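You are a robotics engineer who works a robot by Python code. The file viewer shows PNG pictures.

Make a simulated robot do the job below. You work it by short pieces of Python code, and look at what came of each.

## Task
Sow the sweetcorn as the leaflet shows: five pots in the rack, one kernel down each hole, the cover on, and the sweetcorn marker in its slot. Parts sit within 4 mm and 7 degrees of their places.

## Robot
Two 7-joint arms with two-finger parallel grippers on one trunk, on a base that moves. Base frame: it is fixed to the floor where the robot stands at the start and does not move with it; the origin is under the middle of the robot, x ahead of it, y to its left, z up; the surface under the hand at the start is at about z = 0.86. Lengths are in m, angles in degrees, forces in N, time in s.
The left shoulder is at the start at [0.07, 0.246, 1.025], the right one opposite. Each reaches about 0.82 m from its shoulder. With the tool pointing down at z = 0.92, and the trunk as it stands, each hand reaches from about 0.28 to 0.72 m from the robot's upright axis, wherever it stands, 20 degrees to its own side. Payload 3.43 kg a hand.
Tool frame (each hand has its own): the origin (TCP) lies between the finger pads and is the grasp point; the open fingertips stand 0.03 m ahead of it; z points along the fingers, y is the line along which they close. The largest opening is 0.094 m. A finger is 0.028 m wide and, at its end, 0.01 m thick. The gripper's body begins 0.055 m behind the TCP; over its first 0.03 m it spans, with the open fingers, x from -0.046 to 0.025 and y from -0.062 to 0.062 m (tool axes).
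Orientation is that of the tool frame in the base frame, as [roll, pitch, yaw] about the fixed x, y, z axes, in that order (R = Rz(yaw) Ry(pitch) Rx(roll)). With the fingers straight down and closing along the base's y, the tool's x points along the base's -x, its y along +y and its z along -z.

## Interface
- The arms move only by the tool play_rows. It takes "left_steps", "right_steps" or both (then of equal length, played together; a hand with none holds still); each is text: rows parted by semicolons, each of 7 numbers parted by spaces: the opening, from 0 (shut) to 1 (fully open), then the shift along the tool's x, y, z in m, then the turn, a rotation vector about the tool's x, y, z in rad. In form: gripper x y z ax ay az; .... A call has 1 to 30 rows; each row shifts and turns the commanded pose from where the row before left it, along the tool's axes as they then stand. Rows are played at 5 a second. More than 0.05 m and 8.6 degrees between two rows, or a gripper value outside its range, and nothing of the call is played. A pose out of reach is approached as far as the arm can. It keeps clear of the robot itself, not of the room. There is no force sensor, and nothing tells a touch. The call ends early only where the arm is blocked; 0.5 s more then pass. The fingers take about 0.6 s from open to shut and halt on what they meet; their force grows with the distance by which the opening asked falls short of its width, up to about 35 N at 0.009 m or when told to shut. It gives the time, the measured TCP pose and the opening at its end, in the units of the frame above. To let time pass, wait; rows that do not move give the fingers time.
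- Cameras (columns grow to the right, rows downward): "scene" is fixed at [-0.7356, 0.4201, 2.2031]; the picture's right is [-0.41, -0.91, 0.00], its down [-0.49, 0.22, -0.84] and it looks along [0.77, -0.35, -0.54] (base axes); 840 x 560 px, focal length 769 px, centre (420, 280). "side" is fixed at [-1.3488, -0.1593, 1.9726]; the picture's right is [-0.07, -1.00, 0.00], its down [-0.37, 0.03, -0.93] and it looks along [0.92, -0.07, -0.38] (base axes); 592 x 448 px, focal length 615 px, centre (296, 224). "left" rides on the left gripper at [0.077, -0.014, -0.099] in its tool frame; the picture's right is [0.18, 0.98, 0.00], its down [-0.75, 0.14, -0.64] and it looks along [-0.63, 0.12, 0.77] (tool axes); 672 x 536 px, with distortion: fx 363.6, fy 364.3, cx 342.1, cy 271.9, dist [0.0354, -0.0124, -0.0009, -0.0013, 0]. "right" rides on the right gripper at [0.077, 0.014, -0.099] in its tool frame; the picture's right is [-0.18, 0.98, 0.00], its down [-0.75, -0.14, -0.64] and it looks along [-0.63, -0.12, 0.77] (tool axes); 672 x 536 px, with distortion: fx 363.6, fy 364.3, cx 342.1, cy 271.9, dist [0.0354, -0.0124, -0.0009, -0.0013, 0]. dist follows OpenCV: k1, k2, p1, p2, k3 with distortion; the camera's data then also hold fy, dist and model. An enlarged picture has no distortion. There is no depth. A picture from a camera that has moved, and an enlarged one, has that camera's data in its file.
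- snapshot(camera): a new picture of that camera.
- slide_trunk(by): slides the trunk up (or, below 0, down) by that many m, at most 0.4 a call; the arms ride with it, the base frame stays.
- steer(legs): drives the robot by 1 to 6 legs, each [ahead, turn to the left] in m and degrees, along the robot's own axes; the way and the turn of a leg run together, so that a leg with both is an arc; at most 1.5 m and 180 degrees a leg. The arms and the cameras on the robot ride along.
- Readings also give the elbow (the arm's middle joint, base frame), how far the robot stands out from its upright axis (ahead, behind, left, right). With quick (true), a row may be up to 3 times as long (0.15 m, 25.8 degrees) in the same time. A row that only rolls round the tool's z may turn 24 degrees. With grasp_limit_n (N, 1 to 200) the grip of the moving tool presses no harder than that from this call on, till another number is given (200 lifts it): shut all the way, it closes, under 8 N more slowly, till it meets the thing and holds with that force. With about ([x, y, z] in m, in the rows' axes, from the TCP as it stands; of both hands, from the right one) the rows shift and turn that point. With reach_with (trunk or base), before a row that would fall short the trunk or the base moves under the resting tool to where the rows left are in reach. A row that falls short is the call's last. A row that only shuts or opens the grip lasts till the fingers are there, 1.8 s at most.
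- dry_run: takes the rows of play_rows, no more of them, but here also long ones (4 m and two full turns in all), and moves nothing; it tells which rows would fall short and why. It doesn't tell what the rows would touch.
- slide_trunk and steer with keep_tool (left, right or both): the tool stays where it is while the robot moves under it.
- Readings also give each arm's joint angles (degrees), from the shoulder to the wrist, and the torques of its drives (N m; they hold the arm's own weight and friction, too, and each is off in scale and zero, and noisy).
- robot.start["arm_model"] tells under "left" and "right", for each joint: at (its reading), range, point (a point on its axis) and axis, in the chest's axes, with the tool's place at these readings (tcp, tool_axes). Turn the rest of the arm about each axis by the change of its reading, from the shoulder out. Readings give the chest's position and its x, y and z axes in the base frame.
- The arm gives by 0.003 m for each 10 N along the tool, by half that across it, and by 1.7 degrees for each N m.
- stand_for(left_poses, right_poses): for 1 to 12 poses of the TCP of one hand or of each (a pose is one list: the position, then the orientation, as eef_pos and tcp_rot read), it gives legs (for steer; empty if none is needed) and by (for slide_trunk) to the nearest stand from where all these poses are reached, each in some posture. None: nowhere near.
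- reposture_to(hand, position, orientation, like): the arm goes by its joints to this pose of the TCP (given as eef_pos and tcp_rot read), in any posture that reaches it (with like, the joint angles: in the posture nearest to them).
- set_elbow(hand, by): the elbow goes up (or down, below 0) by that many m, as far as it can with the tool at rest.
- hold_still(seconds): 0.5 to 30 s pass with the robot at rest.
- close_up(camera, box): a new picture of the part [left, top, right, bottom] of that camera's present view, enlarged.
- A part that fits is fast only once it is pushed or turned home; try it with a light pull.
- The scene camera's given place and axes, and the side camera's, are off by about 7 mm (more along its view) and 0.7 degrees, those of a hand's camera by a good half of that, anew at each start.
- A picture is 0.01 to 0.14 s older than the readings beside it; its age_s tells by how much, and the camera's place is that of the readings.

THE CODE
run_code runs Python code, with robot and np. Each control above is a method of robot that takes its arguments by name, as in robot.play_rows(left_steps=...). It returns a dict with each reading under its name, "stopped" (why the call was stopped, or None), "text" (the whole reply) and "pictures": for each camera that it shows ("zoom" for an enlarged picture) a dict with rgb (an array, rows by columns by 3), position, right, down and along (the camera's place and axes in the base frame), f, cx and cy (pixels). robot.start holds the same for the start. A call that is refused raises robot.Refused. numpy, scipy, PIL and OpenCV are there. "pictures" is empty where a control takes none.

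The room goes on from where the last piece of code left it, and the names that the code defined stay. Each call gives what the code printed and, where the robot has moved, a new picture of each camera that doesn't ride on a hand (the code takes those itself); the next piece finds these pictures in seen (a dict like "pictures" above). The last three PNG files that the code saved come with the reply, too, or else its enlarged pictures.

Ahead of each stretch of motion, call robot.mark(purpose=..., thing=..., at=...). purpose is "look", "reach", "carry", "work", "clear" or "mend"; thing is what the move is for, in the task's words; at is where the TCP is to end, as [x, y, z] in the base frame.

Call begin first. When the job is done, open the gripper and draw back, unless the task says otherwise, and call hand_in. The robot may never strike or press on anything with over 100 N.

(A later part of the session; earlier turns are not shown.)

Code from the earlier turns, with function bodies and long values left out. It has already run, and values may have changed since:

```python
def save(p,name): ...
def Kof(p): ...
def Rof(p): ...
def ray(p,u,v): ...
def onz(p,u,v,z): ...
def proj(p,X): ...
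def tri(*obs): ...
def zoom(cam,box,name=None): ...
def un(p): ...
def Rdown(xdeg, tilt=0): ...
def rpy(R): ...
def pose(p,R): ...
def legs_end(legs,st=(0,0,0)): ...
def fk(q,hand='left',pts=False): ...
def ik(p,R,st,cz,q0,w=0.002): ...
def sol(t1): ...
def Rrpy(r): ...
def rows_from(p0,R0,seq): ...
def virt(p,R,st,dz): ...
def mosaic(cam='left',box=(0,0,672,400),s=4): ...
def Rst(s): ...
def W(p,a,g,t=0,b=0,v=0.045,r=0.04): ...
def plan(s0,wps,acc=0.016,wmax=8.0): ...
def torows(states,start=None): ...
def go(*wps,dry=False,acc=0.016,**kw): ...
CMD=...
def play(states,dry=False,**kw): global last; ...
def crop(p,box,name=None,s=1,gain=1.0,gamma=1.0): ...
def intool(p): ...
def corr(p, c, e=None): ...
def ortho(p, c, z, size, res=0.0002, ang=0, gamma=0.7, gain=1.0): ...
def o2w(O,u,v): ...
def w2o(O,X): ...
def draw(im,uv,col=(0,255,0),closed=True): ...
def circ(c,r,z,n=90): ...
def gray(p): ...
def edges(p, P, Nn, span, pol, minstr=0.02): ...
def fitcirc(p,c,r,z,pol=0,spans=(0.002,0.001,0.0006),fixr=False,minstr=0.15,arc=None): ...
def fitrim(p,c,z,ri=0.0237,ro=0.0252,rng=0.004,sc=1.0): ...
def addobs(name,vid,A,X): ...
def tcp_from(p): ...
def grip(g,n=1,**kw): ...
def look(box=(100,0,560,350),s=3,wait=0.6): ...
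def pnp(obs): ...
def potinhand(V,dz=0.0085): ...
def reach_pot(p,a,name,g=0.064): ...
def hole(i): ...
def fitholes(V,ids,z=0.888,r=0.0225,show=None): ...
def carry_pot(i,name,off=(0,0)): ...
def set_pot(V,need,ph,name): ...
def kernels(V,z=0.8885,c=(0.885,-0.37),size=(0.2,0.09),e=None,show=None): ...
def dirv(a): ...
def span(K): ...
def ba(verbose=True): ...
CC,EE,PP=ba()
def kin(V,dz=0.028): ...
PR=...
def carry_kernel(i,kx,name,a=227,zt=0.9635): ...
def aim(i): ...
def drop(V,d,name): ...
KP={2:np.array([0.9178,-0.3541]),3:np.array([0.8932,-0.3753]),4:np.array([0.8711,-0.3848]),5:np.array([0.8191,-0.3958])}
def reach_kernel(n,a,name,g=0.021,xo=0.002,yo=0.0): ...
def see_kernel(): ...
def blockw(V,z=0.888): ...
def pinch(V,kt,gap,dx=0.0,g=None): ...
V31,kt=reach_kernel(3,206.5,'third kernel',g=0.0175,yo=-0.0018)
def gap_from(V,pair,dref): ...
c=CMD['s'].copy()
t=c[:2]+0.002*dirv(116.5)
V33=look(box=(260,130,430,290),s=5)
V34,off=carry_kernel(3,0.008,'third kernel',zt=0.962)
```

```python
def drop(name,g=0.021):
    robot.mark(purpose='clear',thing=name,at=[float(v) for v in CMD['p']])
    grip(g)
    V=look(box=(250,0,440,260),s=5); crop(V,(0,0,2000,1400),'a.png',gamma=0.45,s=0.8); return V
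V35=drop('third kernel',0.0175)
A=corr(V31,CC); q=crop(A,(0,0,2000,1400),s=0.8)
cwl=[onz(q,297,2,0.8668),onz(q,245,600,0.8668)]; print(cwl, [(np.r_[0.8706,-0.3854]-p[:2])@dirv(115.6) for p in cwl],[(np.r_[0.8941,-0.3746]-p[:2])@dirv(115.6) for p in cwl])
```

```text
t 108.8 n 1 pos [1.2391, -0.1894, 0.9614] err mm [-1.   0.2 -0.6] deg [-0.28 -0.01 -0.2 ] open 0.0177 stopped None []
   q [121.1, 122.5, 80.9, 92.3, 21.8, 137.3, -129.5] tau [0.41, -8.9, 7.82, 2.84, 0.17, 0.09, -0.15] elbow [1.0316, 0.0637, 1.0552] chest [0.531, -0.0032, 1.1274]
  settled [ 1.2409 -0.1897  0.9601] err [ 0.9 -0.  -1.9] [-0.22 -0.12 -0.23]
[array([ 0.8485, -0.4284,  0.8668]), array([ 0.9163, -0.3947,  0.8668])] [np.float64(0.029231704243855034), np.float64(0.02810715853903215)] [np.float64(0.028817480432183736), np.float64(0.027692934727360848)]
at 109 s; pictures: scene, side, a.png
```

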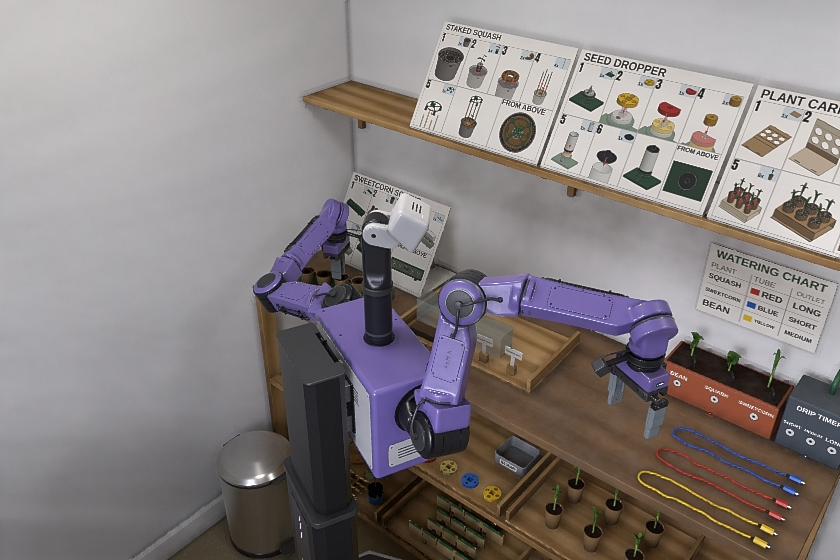

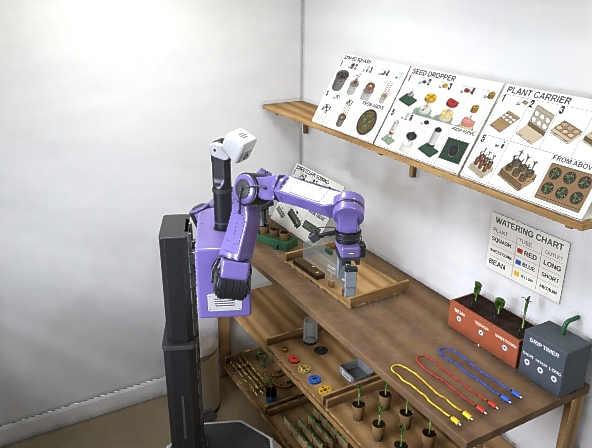

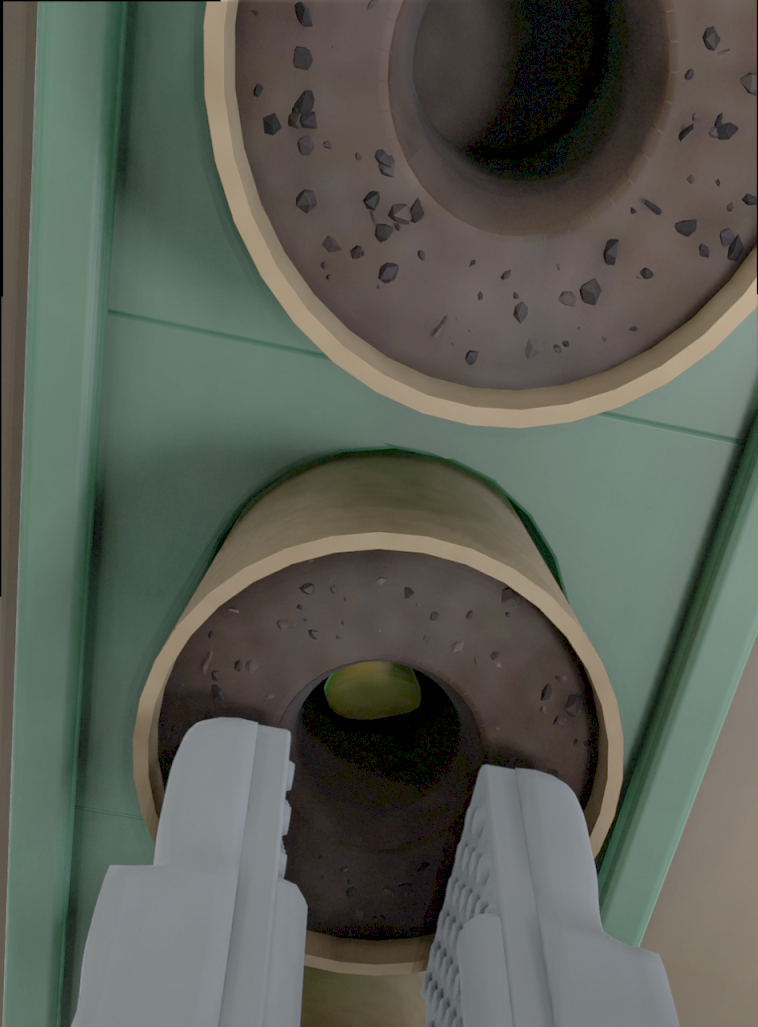

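```python
V36,kt=reach_kernel(4,197,'fourth kernel',g=0.0175,xo=-0.001,yo=-0.0016)
print(V36['tcp'][2]-0.9196,blockw(V36))
```

```text
t 112.6 n 16 pos [0.8678, -0.3834, 0.929] err mm [-1.4  0.7  1.5] deg [-0.07 -0.13  0.3 ] open 0.0177 stopped None []
   q [132.3, 80.1, 44.3, 127.3, 62.2, 99.9, -62.2] tau [7.58, -5.41, 7.46, 0.64, 0.07, 0.01, -0.1] elbow [1.0678, -0.1154, 1.1559] chest [0.5323, -0.0037, 1.1261]
  settled [ 0.8696 -0.3822  0.9282] err [0.4 1.9 0.7] [ 0.21 -0.1   0.17]
[ 0.8709 -0.3854  0.89  ] 74 tool [-0.0002 -0.0036  0.0381] [ 9.4  9.8 10.4 10.9 11.4 11.5 11.5 11.3 11.2 10.9 10.6  9.9  9.   8.6  8.6  8.6  8.8  9.1]
[ 0.819  -0.3965  0.89  ] 82 tool [0.0526 0.0011 0.038 ] [ 9.9  9.5  9.4  9.4  9.9 10.4 11.  11.4 11.6 11.6 11.3 11.  10.9 11.1 11.2 11.1 10.8 10.4]
0.008556298881765456 (np.float64(0.03949999999999999), np.float64(0.14141539183501572), [np.float64(0.0168), np.float64(-0.022699999999999998)])
at 113 s; pictures: scene, side, a.png
```

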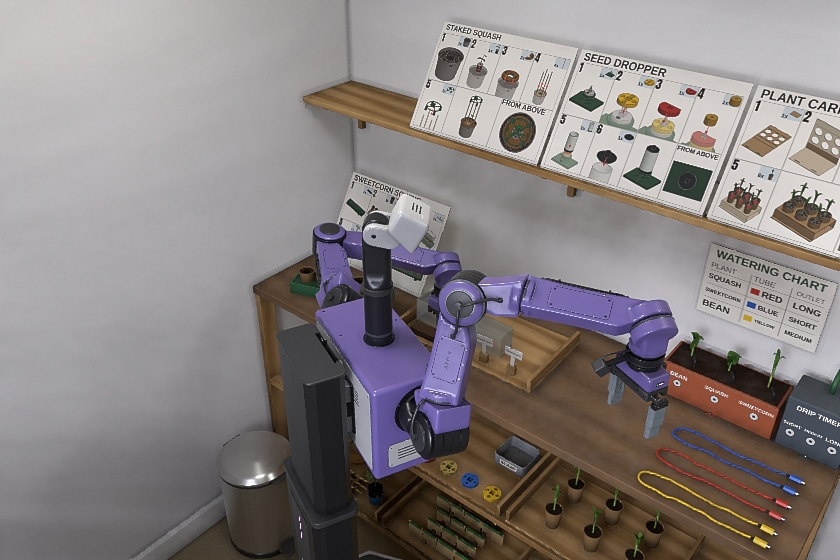

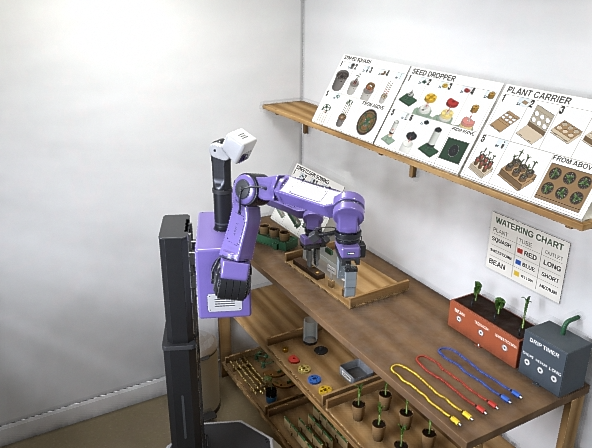

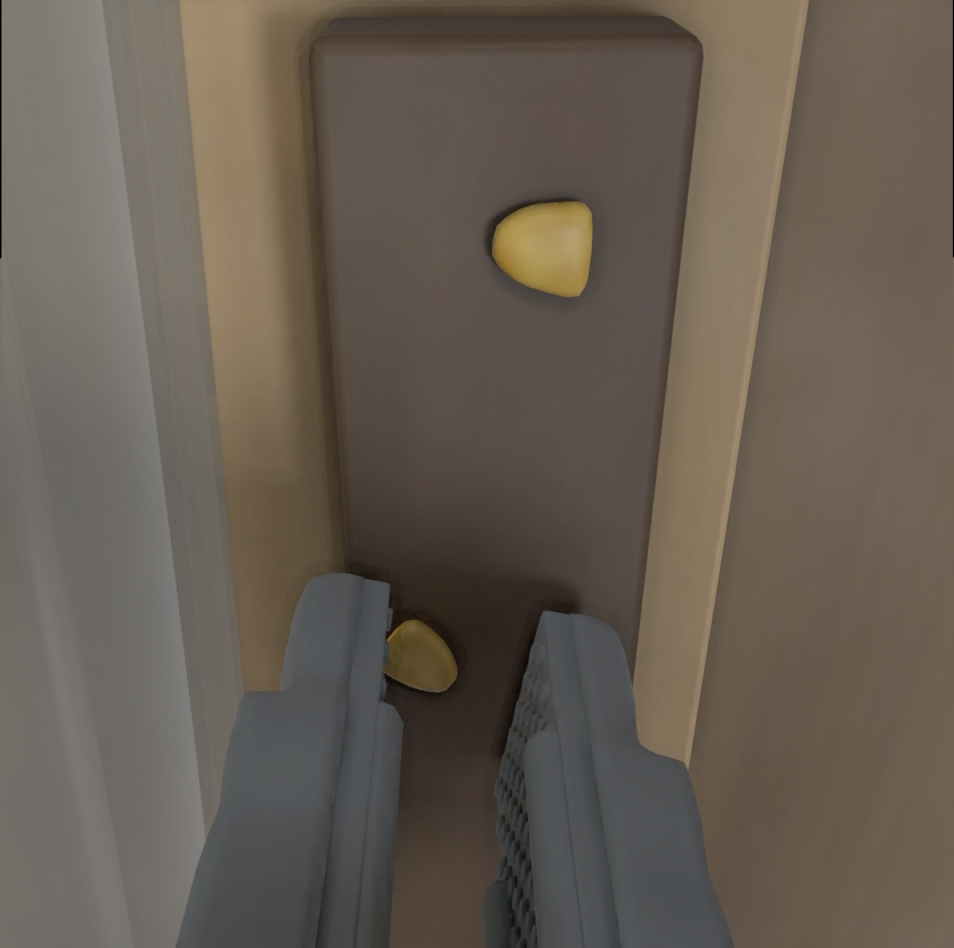

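```python
s=CMD['s'].copy(); t=CMD['p']+V36['R']@np.array([0,-0.0036,0]); rows=[]
for dz in (0.0008,0.004,0.008):
    q=s.copy(); q[:3]=[t[0],t[1],s[2]-dz]; rows.append(q)
play(rows)
V37=look(box=(230,130,430,290),s=5); crop(V37,(0,0,2000,1400),'b.png',gamma=0.7); print(kin(V37))
```

```text
t 113.7 n 3 pos [0.8696, -0.3868, 0.92] err mm [-0.6  0.7  0.5] deg [-0.1  -0.03  0.3 ] open 0.0177 stopped None []
   q [131.0, 79.3, 43.9, 126.2, 62.6, 97.8, -61.6] tau [8.67, -5.11, 7.25, 0.63, 0.11, 0.11, -0.16] elbow [1.0657, -0.1195, 1.1615] chest [0.5322, -0.0036, 1.1261]
  settled [ 0.8711 -0.3861  0.9199] err [0.8 1.5 0.4] [ 0.08 -0.1   0.2 ]
(array([0.0016, 0.0003, 0.028 ]), 72)
at 114 s; pictures: scene, side, b.png
```

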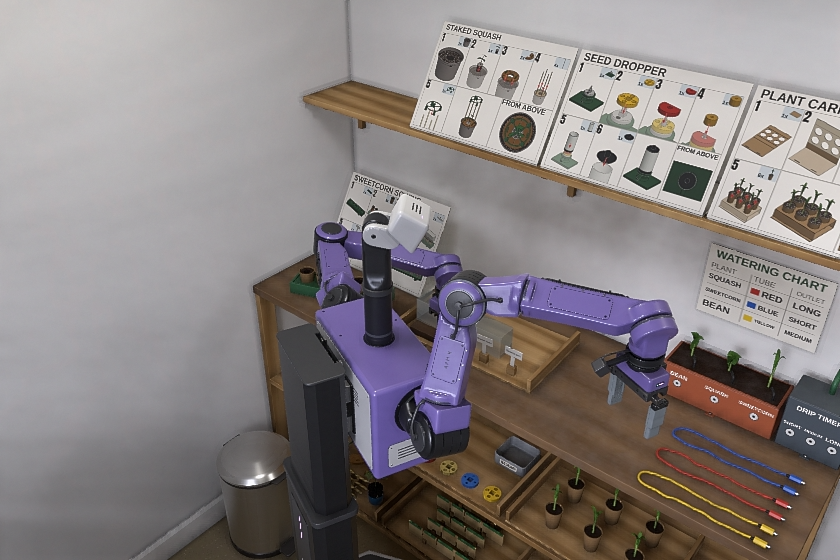

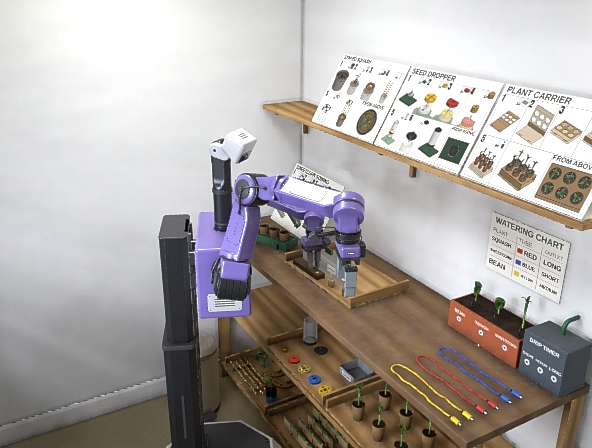

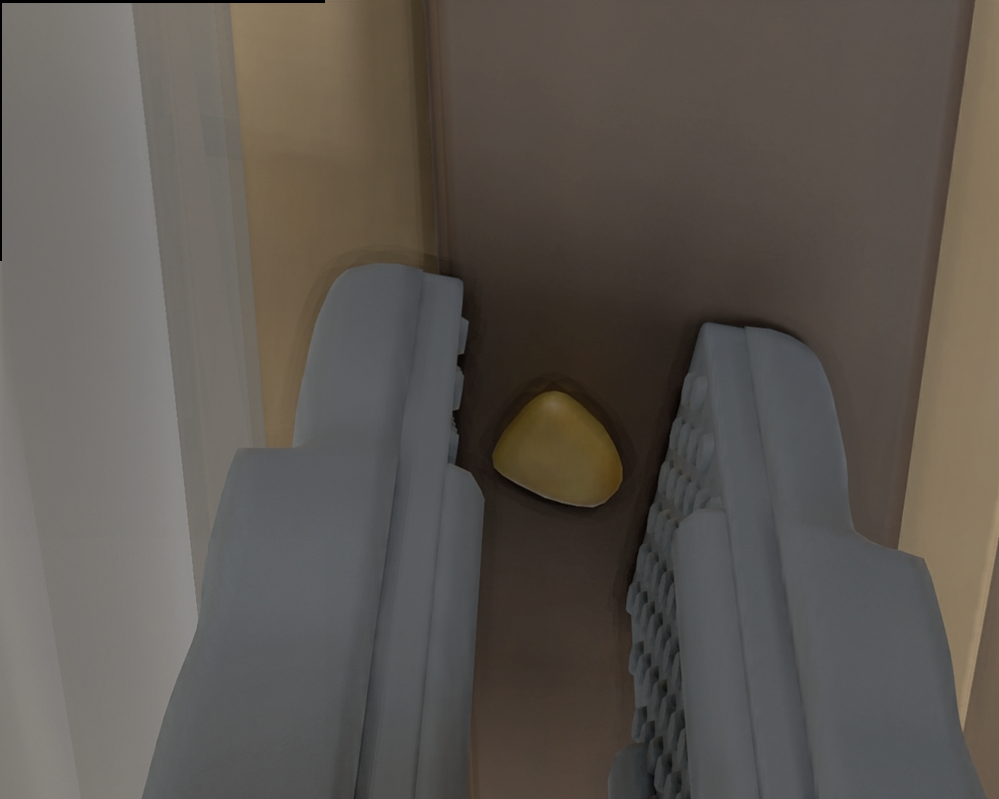

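```python
grip(0,grasp_limit_n=6)
V38=look(box=(260,130,430,290),s=5); crop(V38,(0,0,2000,1400),'a.png',gamma=0.7); k=kin(V38); print(k); k=k[0]
```

```text
t 114.7 n 1 pos [0.8696, -0.3869, 0.92] err mm [-0.6  0.6  0.5] deg [-0.1  -0.03  0.3 ] open 0.0105 stopped None []
   q [131.0, 79.3, 43.9, 126.2, 62.6, 97.8, -61.6] tau [8.2, -5.3, 7.54, 0.32, 0.17, 0.06, -0.14] elbow [1.0657, -0.1195, 1.1615] chest [0.5322, -0.0037, 1.1261]
  settled [ 0.8711 -0.3861  0.9198] err [0.9 1.4 0.3] [ 0.07 -0.07  0.2 ]
(array([0.0016, 0.0004, 0.028 ]), 69)
at 115 s; pictures: scene, side, a.png
```

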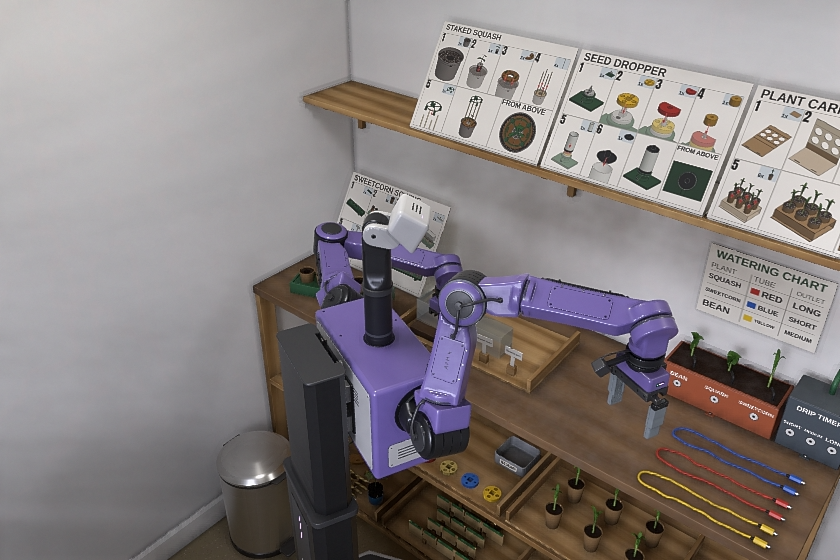

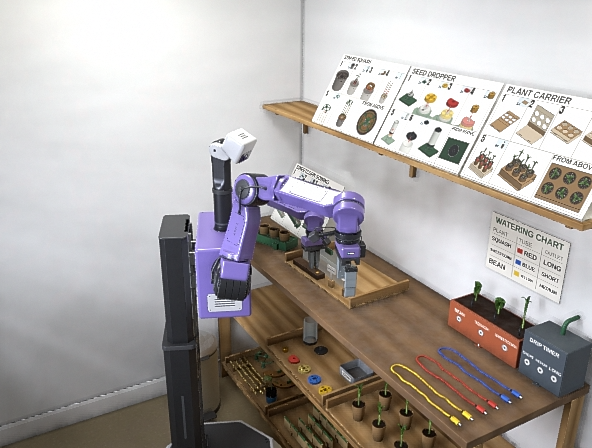

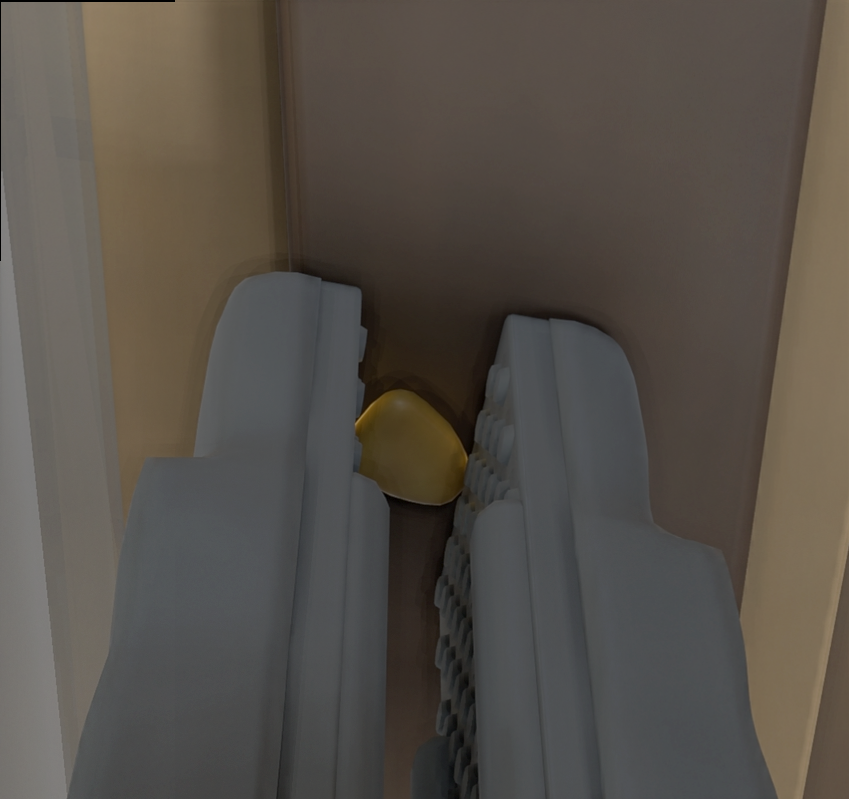

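```python
V39,off=carry_kernel(4,0.0022,'fourth kernel',zt=0.9625); print(off)
```

```text
t 118.0 n 14 pos [1.1958, -0.2387, 0.9621] err mm [ 0.8 -0.5 -0.4] deg [-0.14 -0.    0.  ] open 0.0105 stopped None []
   q [125.7, 119.8, 75.2, 99.0, 21.6, 139.7, -120.4] tau [1.74, -8.64, 7.56, 3.33, 0.14, 0.04, -0.12] elbow [1.0402, 0.0433, 1.0486] chest [0.5323, -0.0037, 1.1261]
  settled [ 1.1969 -0.2382  0.962 ] err [ 1.9 -0.  -0.5] [-0.24  0.04 -0.08]
kernel (array([ 0.0028, -0.0001,  0.028 ]), 34) rim (array([ 1.193, -0.241,  0.928]), 0.99, 1.42) rim in tool mm [ 4.5  1.  34. ]
[0.0017 0.0011 0.006 ]
at 118 s; pictures: scene, side, a.png
```

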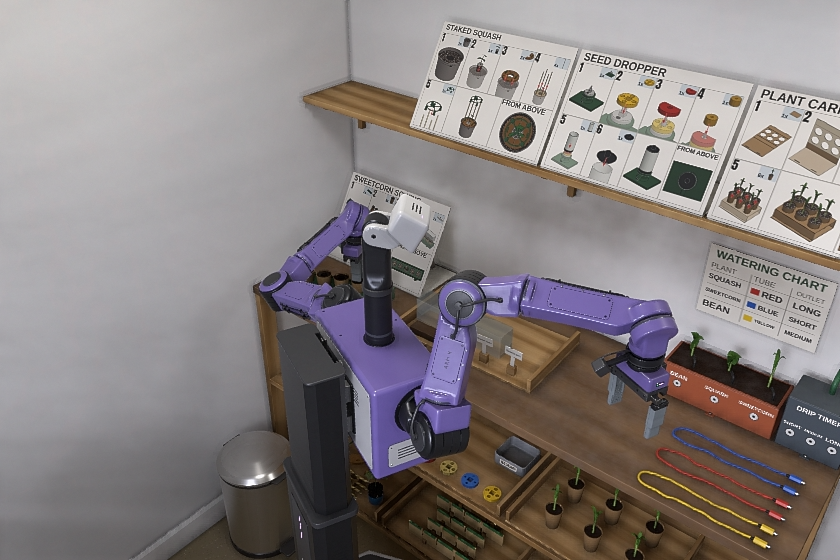

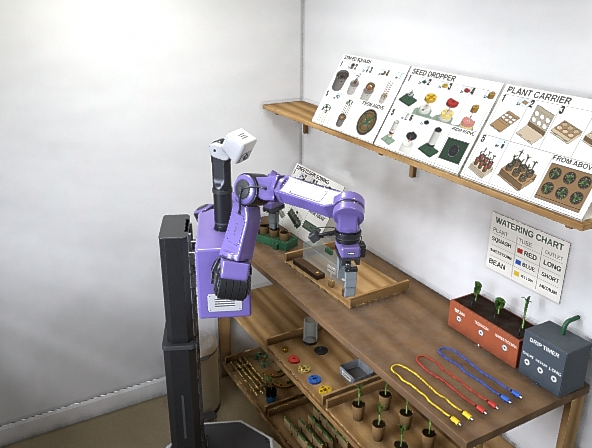

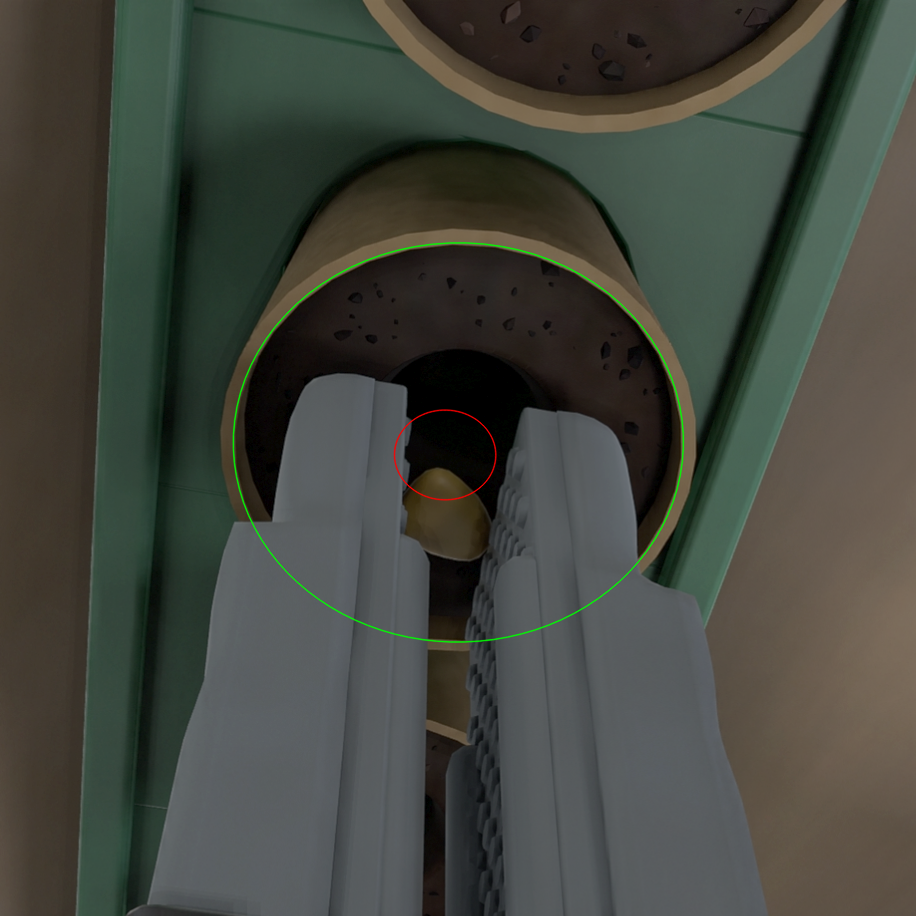

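```python
s=CMD['s'].copy(); s[:3]+=V39['R']@np.array([0.002,0.0008,0.0005]); play([s])
V40=drop('fourth kernel',0.021)
```

```text
t 118.8 n 1 pos [1.1936, -0.238, 0.9606] err mm [ 0.6  1.1 -1.4] deg [-0.14 -0.    0.  ] open 0.0105 stopped None []
   q [125.9, 120.0, 74.9, 99.6, 21.7, 139.5, -119.9] tau [1.97, -9.43, 7.68, 2.65, 0.21, 0.07, -0.12] elbow [1.0409, 0.0426, 1.0509] chest [0.5323, -0.0036, 1.1261]
t 119.3 n 1 pos [1.1937, -0.2381, 0.9604] err mm [ 0.7  1.  -1.6] deg [-0.14 -0.    0.  ] open 0.0214 stopped None []
   q [125.9, 120.0, 74.9, 99.5, 21.7, 139.5, -119.9] tau [1.75, -8.78, 8.01, 2.79, 0.16, 0.09, -0.16] elbow [1.0409, 0.0426, 1.0509] chest [0.5323, -0.0037, 1.1261]
  settled [ 1.195  -0.239   0.9619] err [ 2.   0.1 -0.1] [-0.13  0.06 -0.05]
at 119 s; pictures: scene, side, a.png
```

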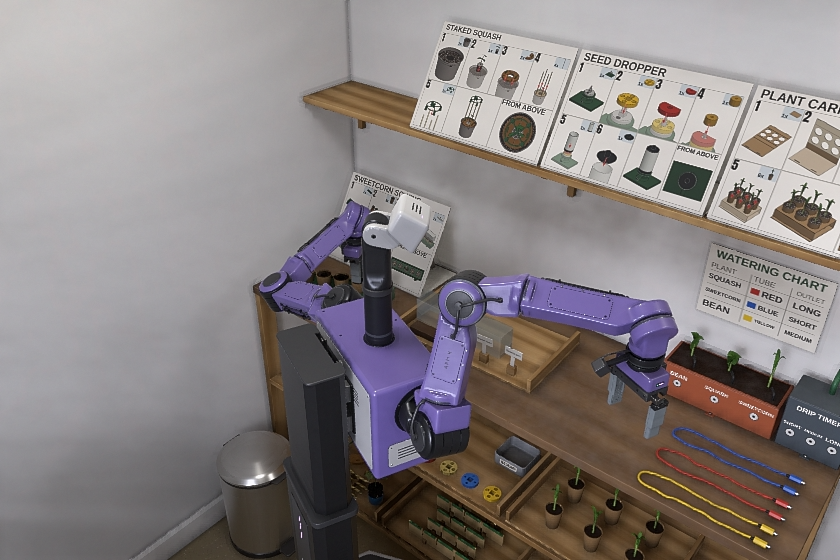

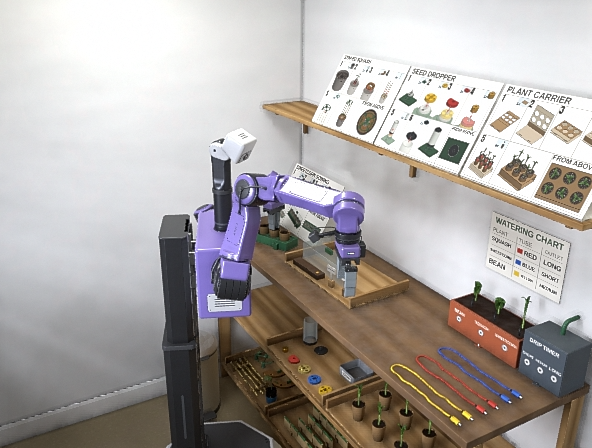

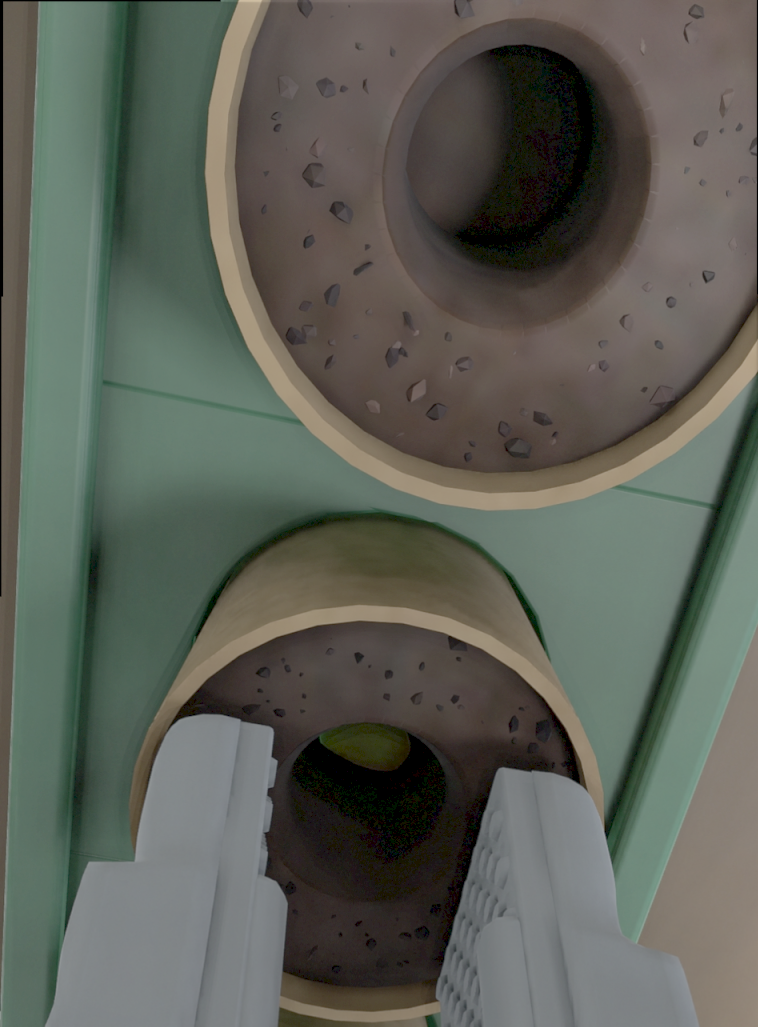

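```python
KP[5]=np.array([0.8188,-0.3966])
V41,kt=reach_kernel(5,228,'fifth kernel',g=0.021,xo=0.0)
print(V41['tcp'][2]-0.9196)
V41b=mosaic(box=(0,0,672,340),s=2); crop(V41b,(0,0,1400,1000),'b.png',gamma=0.7)
```

```text
t 123.0 n 16 pos [0.8179, -0.3962, 0.9277] err mm [-0.9  0.4  0.2] deg [ 0.08 -0.21 -0.2 ] open 0.0214 stopped None []
   q [133.1, 66.6, 41.8, 126.4, 72.1, 89.2, -19.4] tau [9.22, -4.34, 7.11, -0.36, 0.05, -0.02, -0.11] elbow [1.0436, -0.1599, 1.2003] chest [0.5323, -0.0038, 1.1261]
  settled [ 0.82   -0.397   0.9272] err [ 1.2 -0.4 -0.3] [ 0.05 -0.12 -0.14]
[ 0.8184 -0.3975  0.89  ] 81 tool [0.0015 0.0009 0.0372] [ 9.8  9.4  9.4  9.5 10.  10.6 11.  11.3 11.5 11.5 11.2 10.8 10.6 10.6 10.9 10.9 10.6 10.3]
0.007642675974404489
at 123 s; pictures: scene, side, a.png, b.png
```

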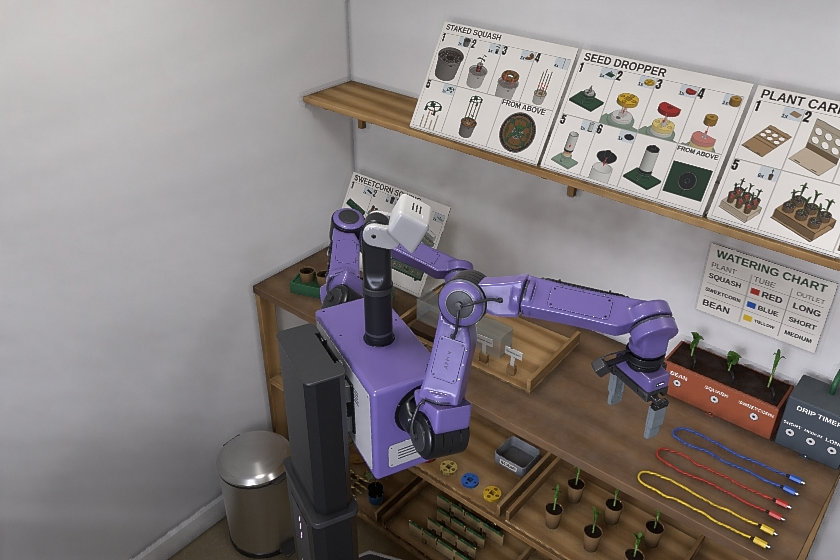

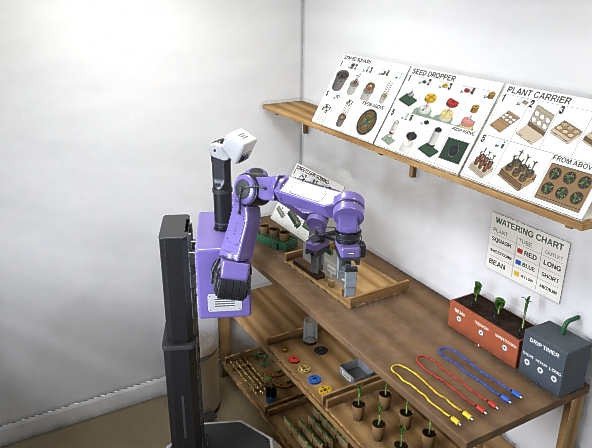

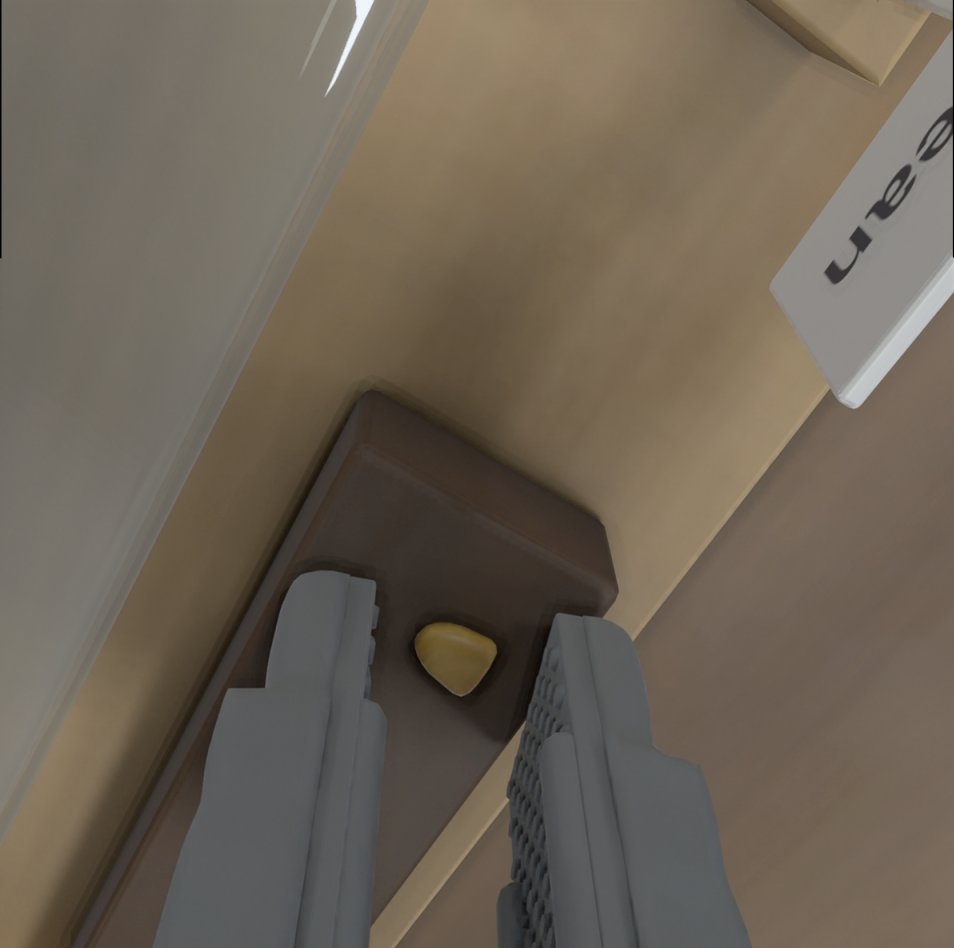

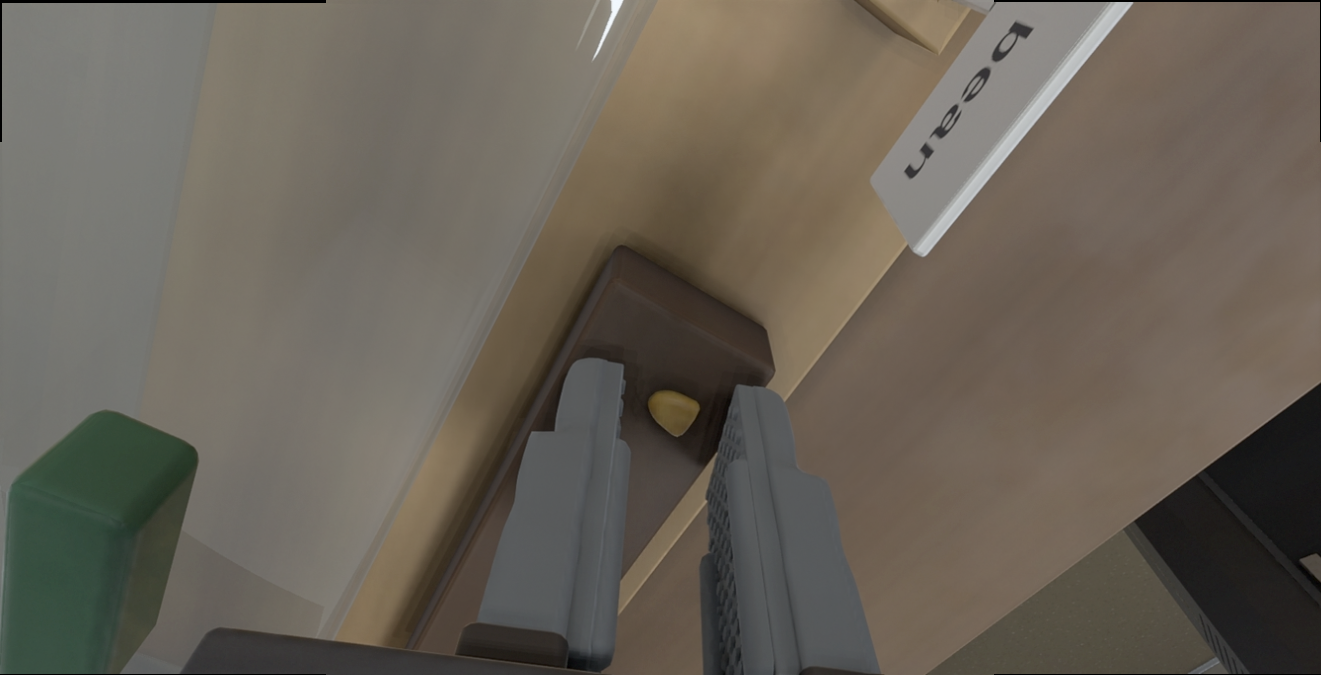

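```python
V42,k=pinch(V41,np.array([0,0.0007,0]),0.0082)
```

```text
t 123.9 n 2 pos [0.8183, -0.3964, 0.9201] err mm [ 0.  -0.3  0.2] deg [-0.06 -0.22 -0.3 ] open 0.0214 stopped None []
   q [131.9, 66.2, 41.7, 126.3, 71.9, 87.7, -18.5] tau [9.37, -4.02, 7.15, -0.59, 0.06, 0.02, -0.17] elbow [1.0399, -0.1641, 1.2015] chest [0.5321, -0.0038, 1.1261]
t 125.1 n 1 pos [0.8186, -0.3965, 0.92] err mm [ 0.3 -0.4  0.1] deg [-0.06 -0.22 -0.2 ] open 0.0105 stopped None []
   q [131.9, 66.2, 41.7, 126.3, 71.8, 87.7, -18.5] tau [9.46, -5.1, 7.36, -0.44, 0.13, 0.08, -0.16] elbow [1.0405, -0.1634, 1.2012] chest [0.5322, -0.0037, 1.1261]
  settled [ 0.8196 -0.3963  0.9205] err [ 1.3 -0.2  0.6] [-0.07 -0.12 -0.27]
(array([0.0018, 0.0001, 0.028 ]), 51)
at 125 s; pictures: scene, side, a.png
```

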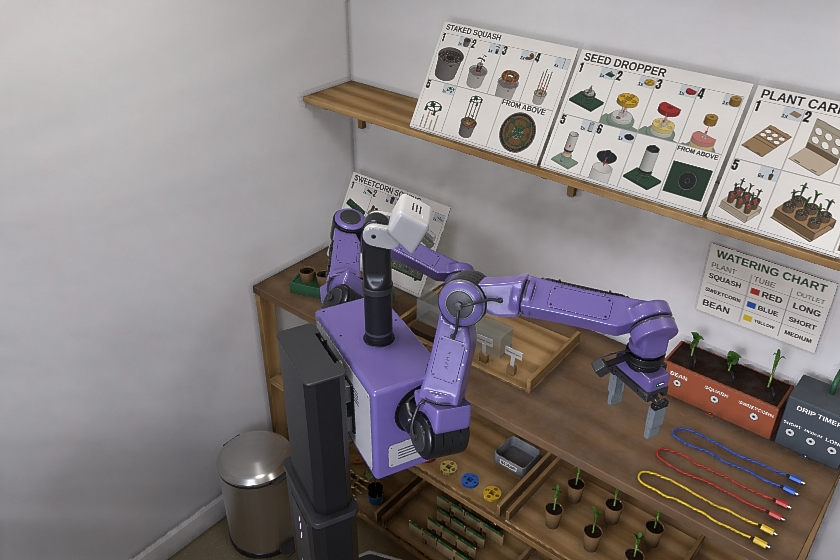

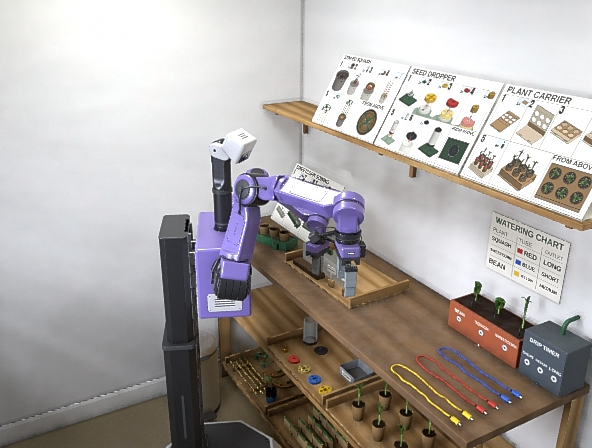

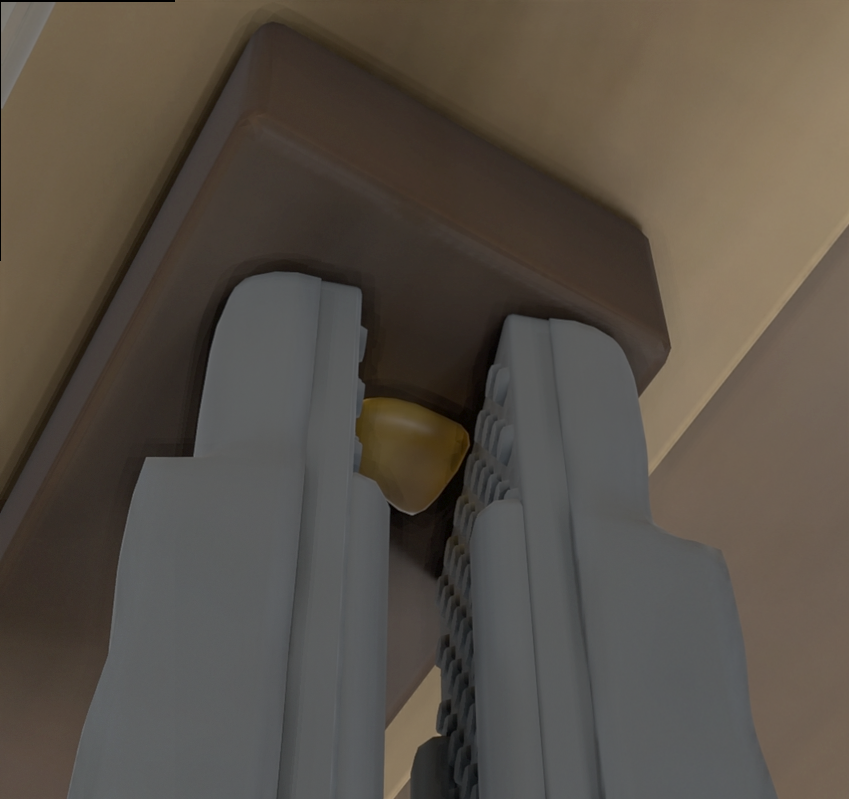

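```python
V43,off=carry_kernel(5,0.001,'fifth kernel',zt=0.9625); print(off)
```

```text
t 128.5 n 14 pos [1.1507, -0.2816, 0.9611] err mm [-0.5  1.2 -1.4] deg [-0.14 -0.15 -0.2 ] open 0.0105 stopped None []
   q [129.9, 116.1, 68.3, 104.3, 24.3, 138.3, -109.2] tau [3.49, -8.9, 7.64, 2.79, 0.12, 0.02, -0.12] elbow [1.0481, 0.0235, 1.0505] chest [0.5306, -0.0037, 1.127]
  settled [ 1.1541 -0.2822  0.9611] err [ 2.9  0.6 -1.4] [-0.06 -0.27 -0.19]
kernel (array([0.003 , 0.0003, 0.028 ]), 28) rim (array([ 1.1524, -0.284 ,  0.928 ]), 0.99, 1.37) rim in tool mm [ 2.5  0.1 33.1]
[-0.0005 -0.0002  0.0051]
at 129 s; pictures: scene, side, a.png
```

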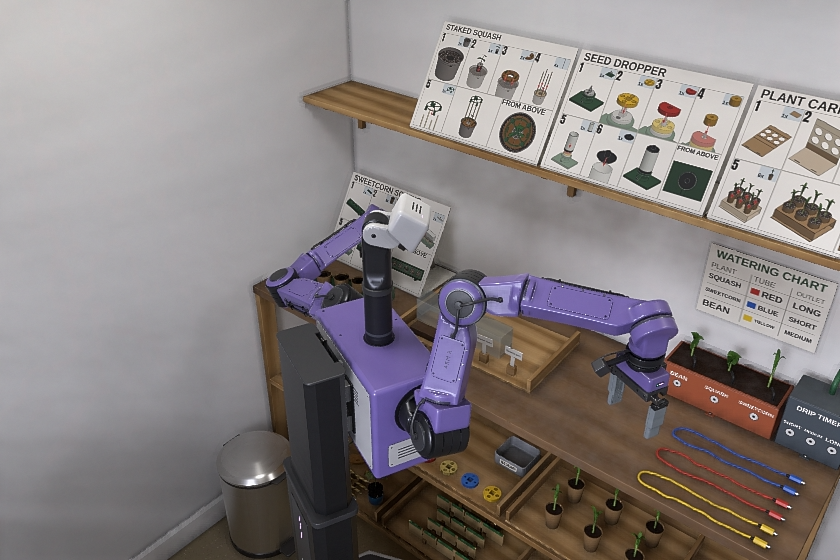

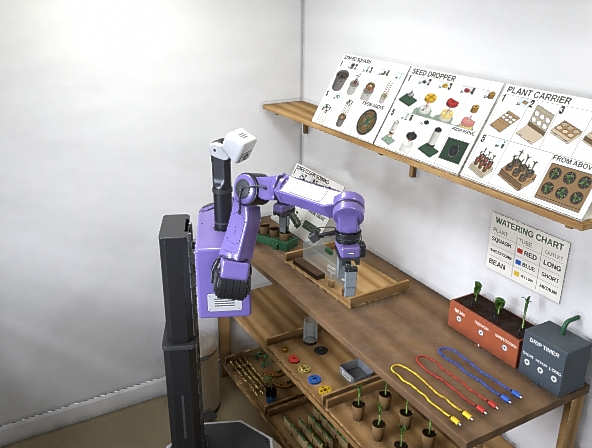

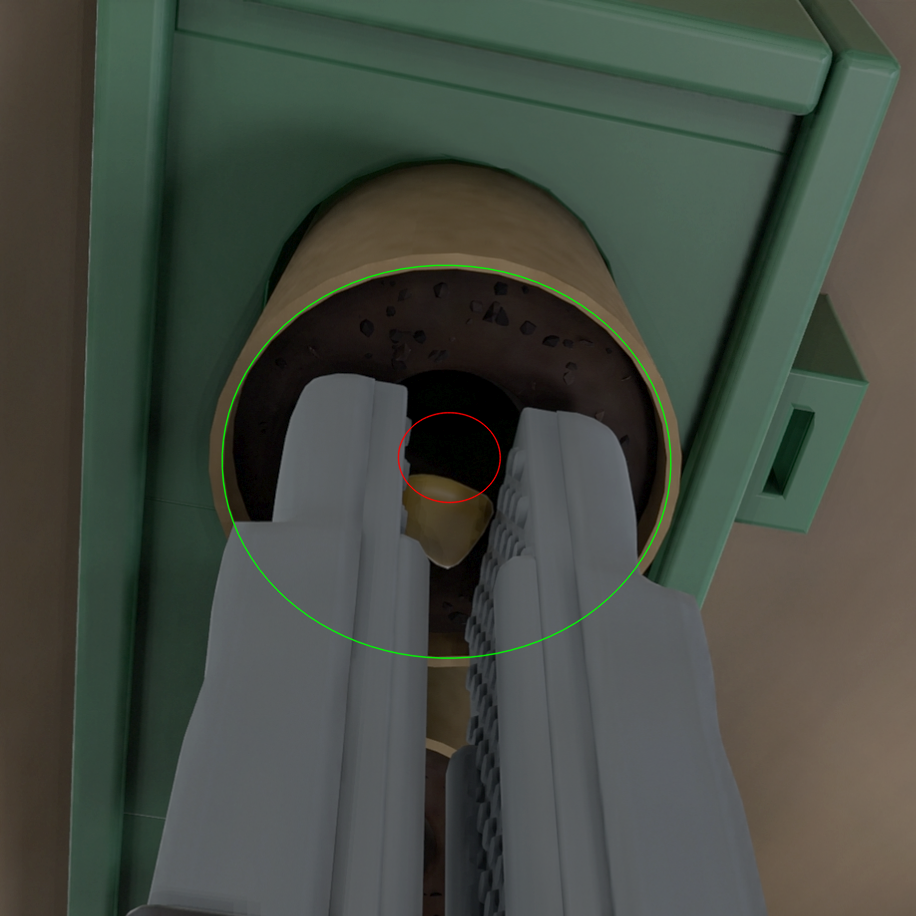

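```python
V43b=mosaic(box=(220,20,480,260),s=5); V43b['tcp'],V43b['R']=tcp_from(V43b)
V44=drop('fifth kernel',0.021)
q43=crop(V43b,(0,0,2000,1400),'b.png',gamma=0.7)
```

```text
t 129.1 n 1 pos [1.1509, -0.2815, 0.9608] err mm [-0.3  1.3 -1.7] deg [-0.14 -0.15 -0.2 ] open 0.0213 stopped None []
   q [129.9, 116.1, 68.2, 104.3, 24.3, 138.2, -109.2] tau [3.1, -9.66, 7.9, 2.53, 0.18, 0.08, -0.16] elbow [1.0447, 0.0243, 1.0522] chest [0.5306, -0.0037, 1.127]
  settled [ 1.1543 -0.2821  0.9608] err [ 3.1  0.7 -1.7] [-0.07 -0.27 -0.19]
at 129 s; pictures: scene, side, a.png, b.png
```

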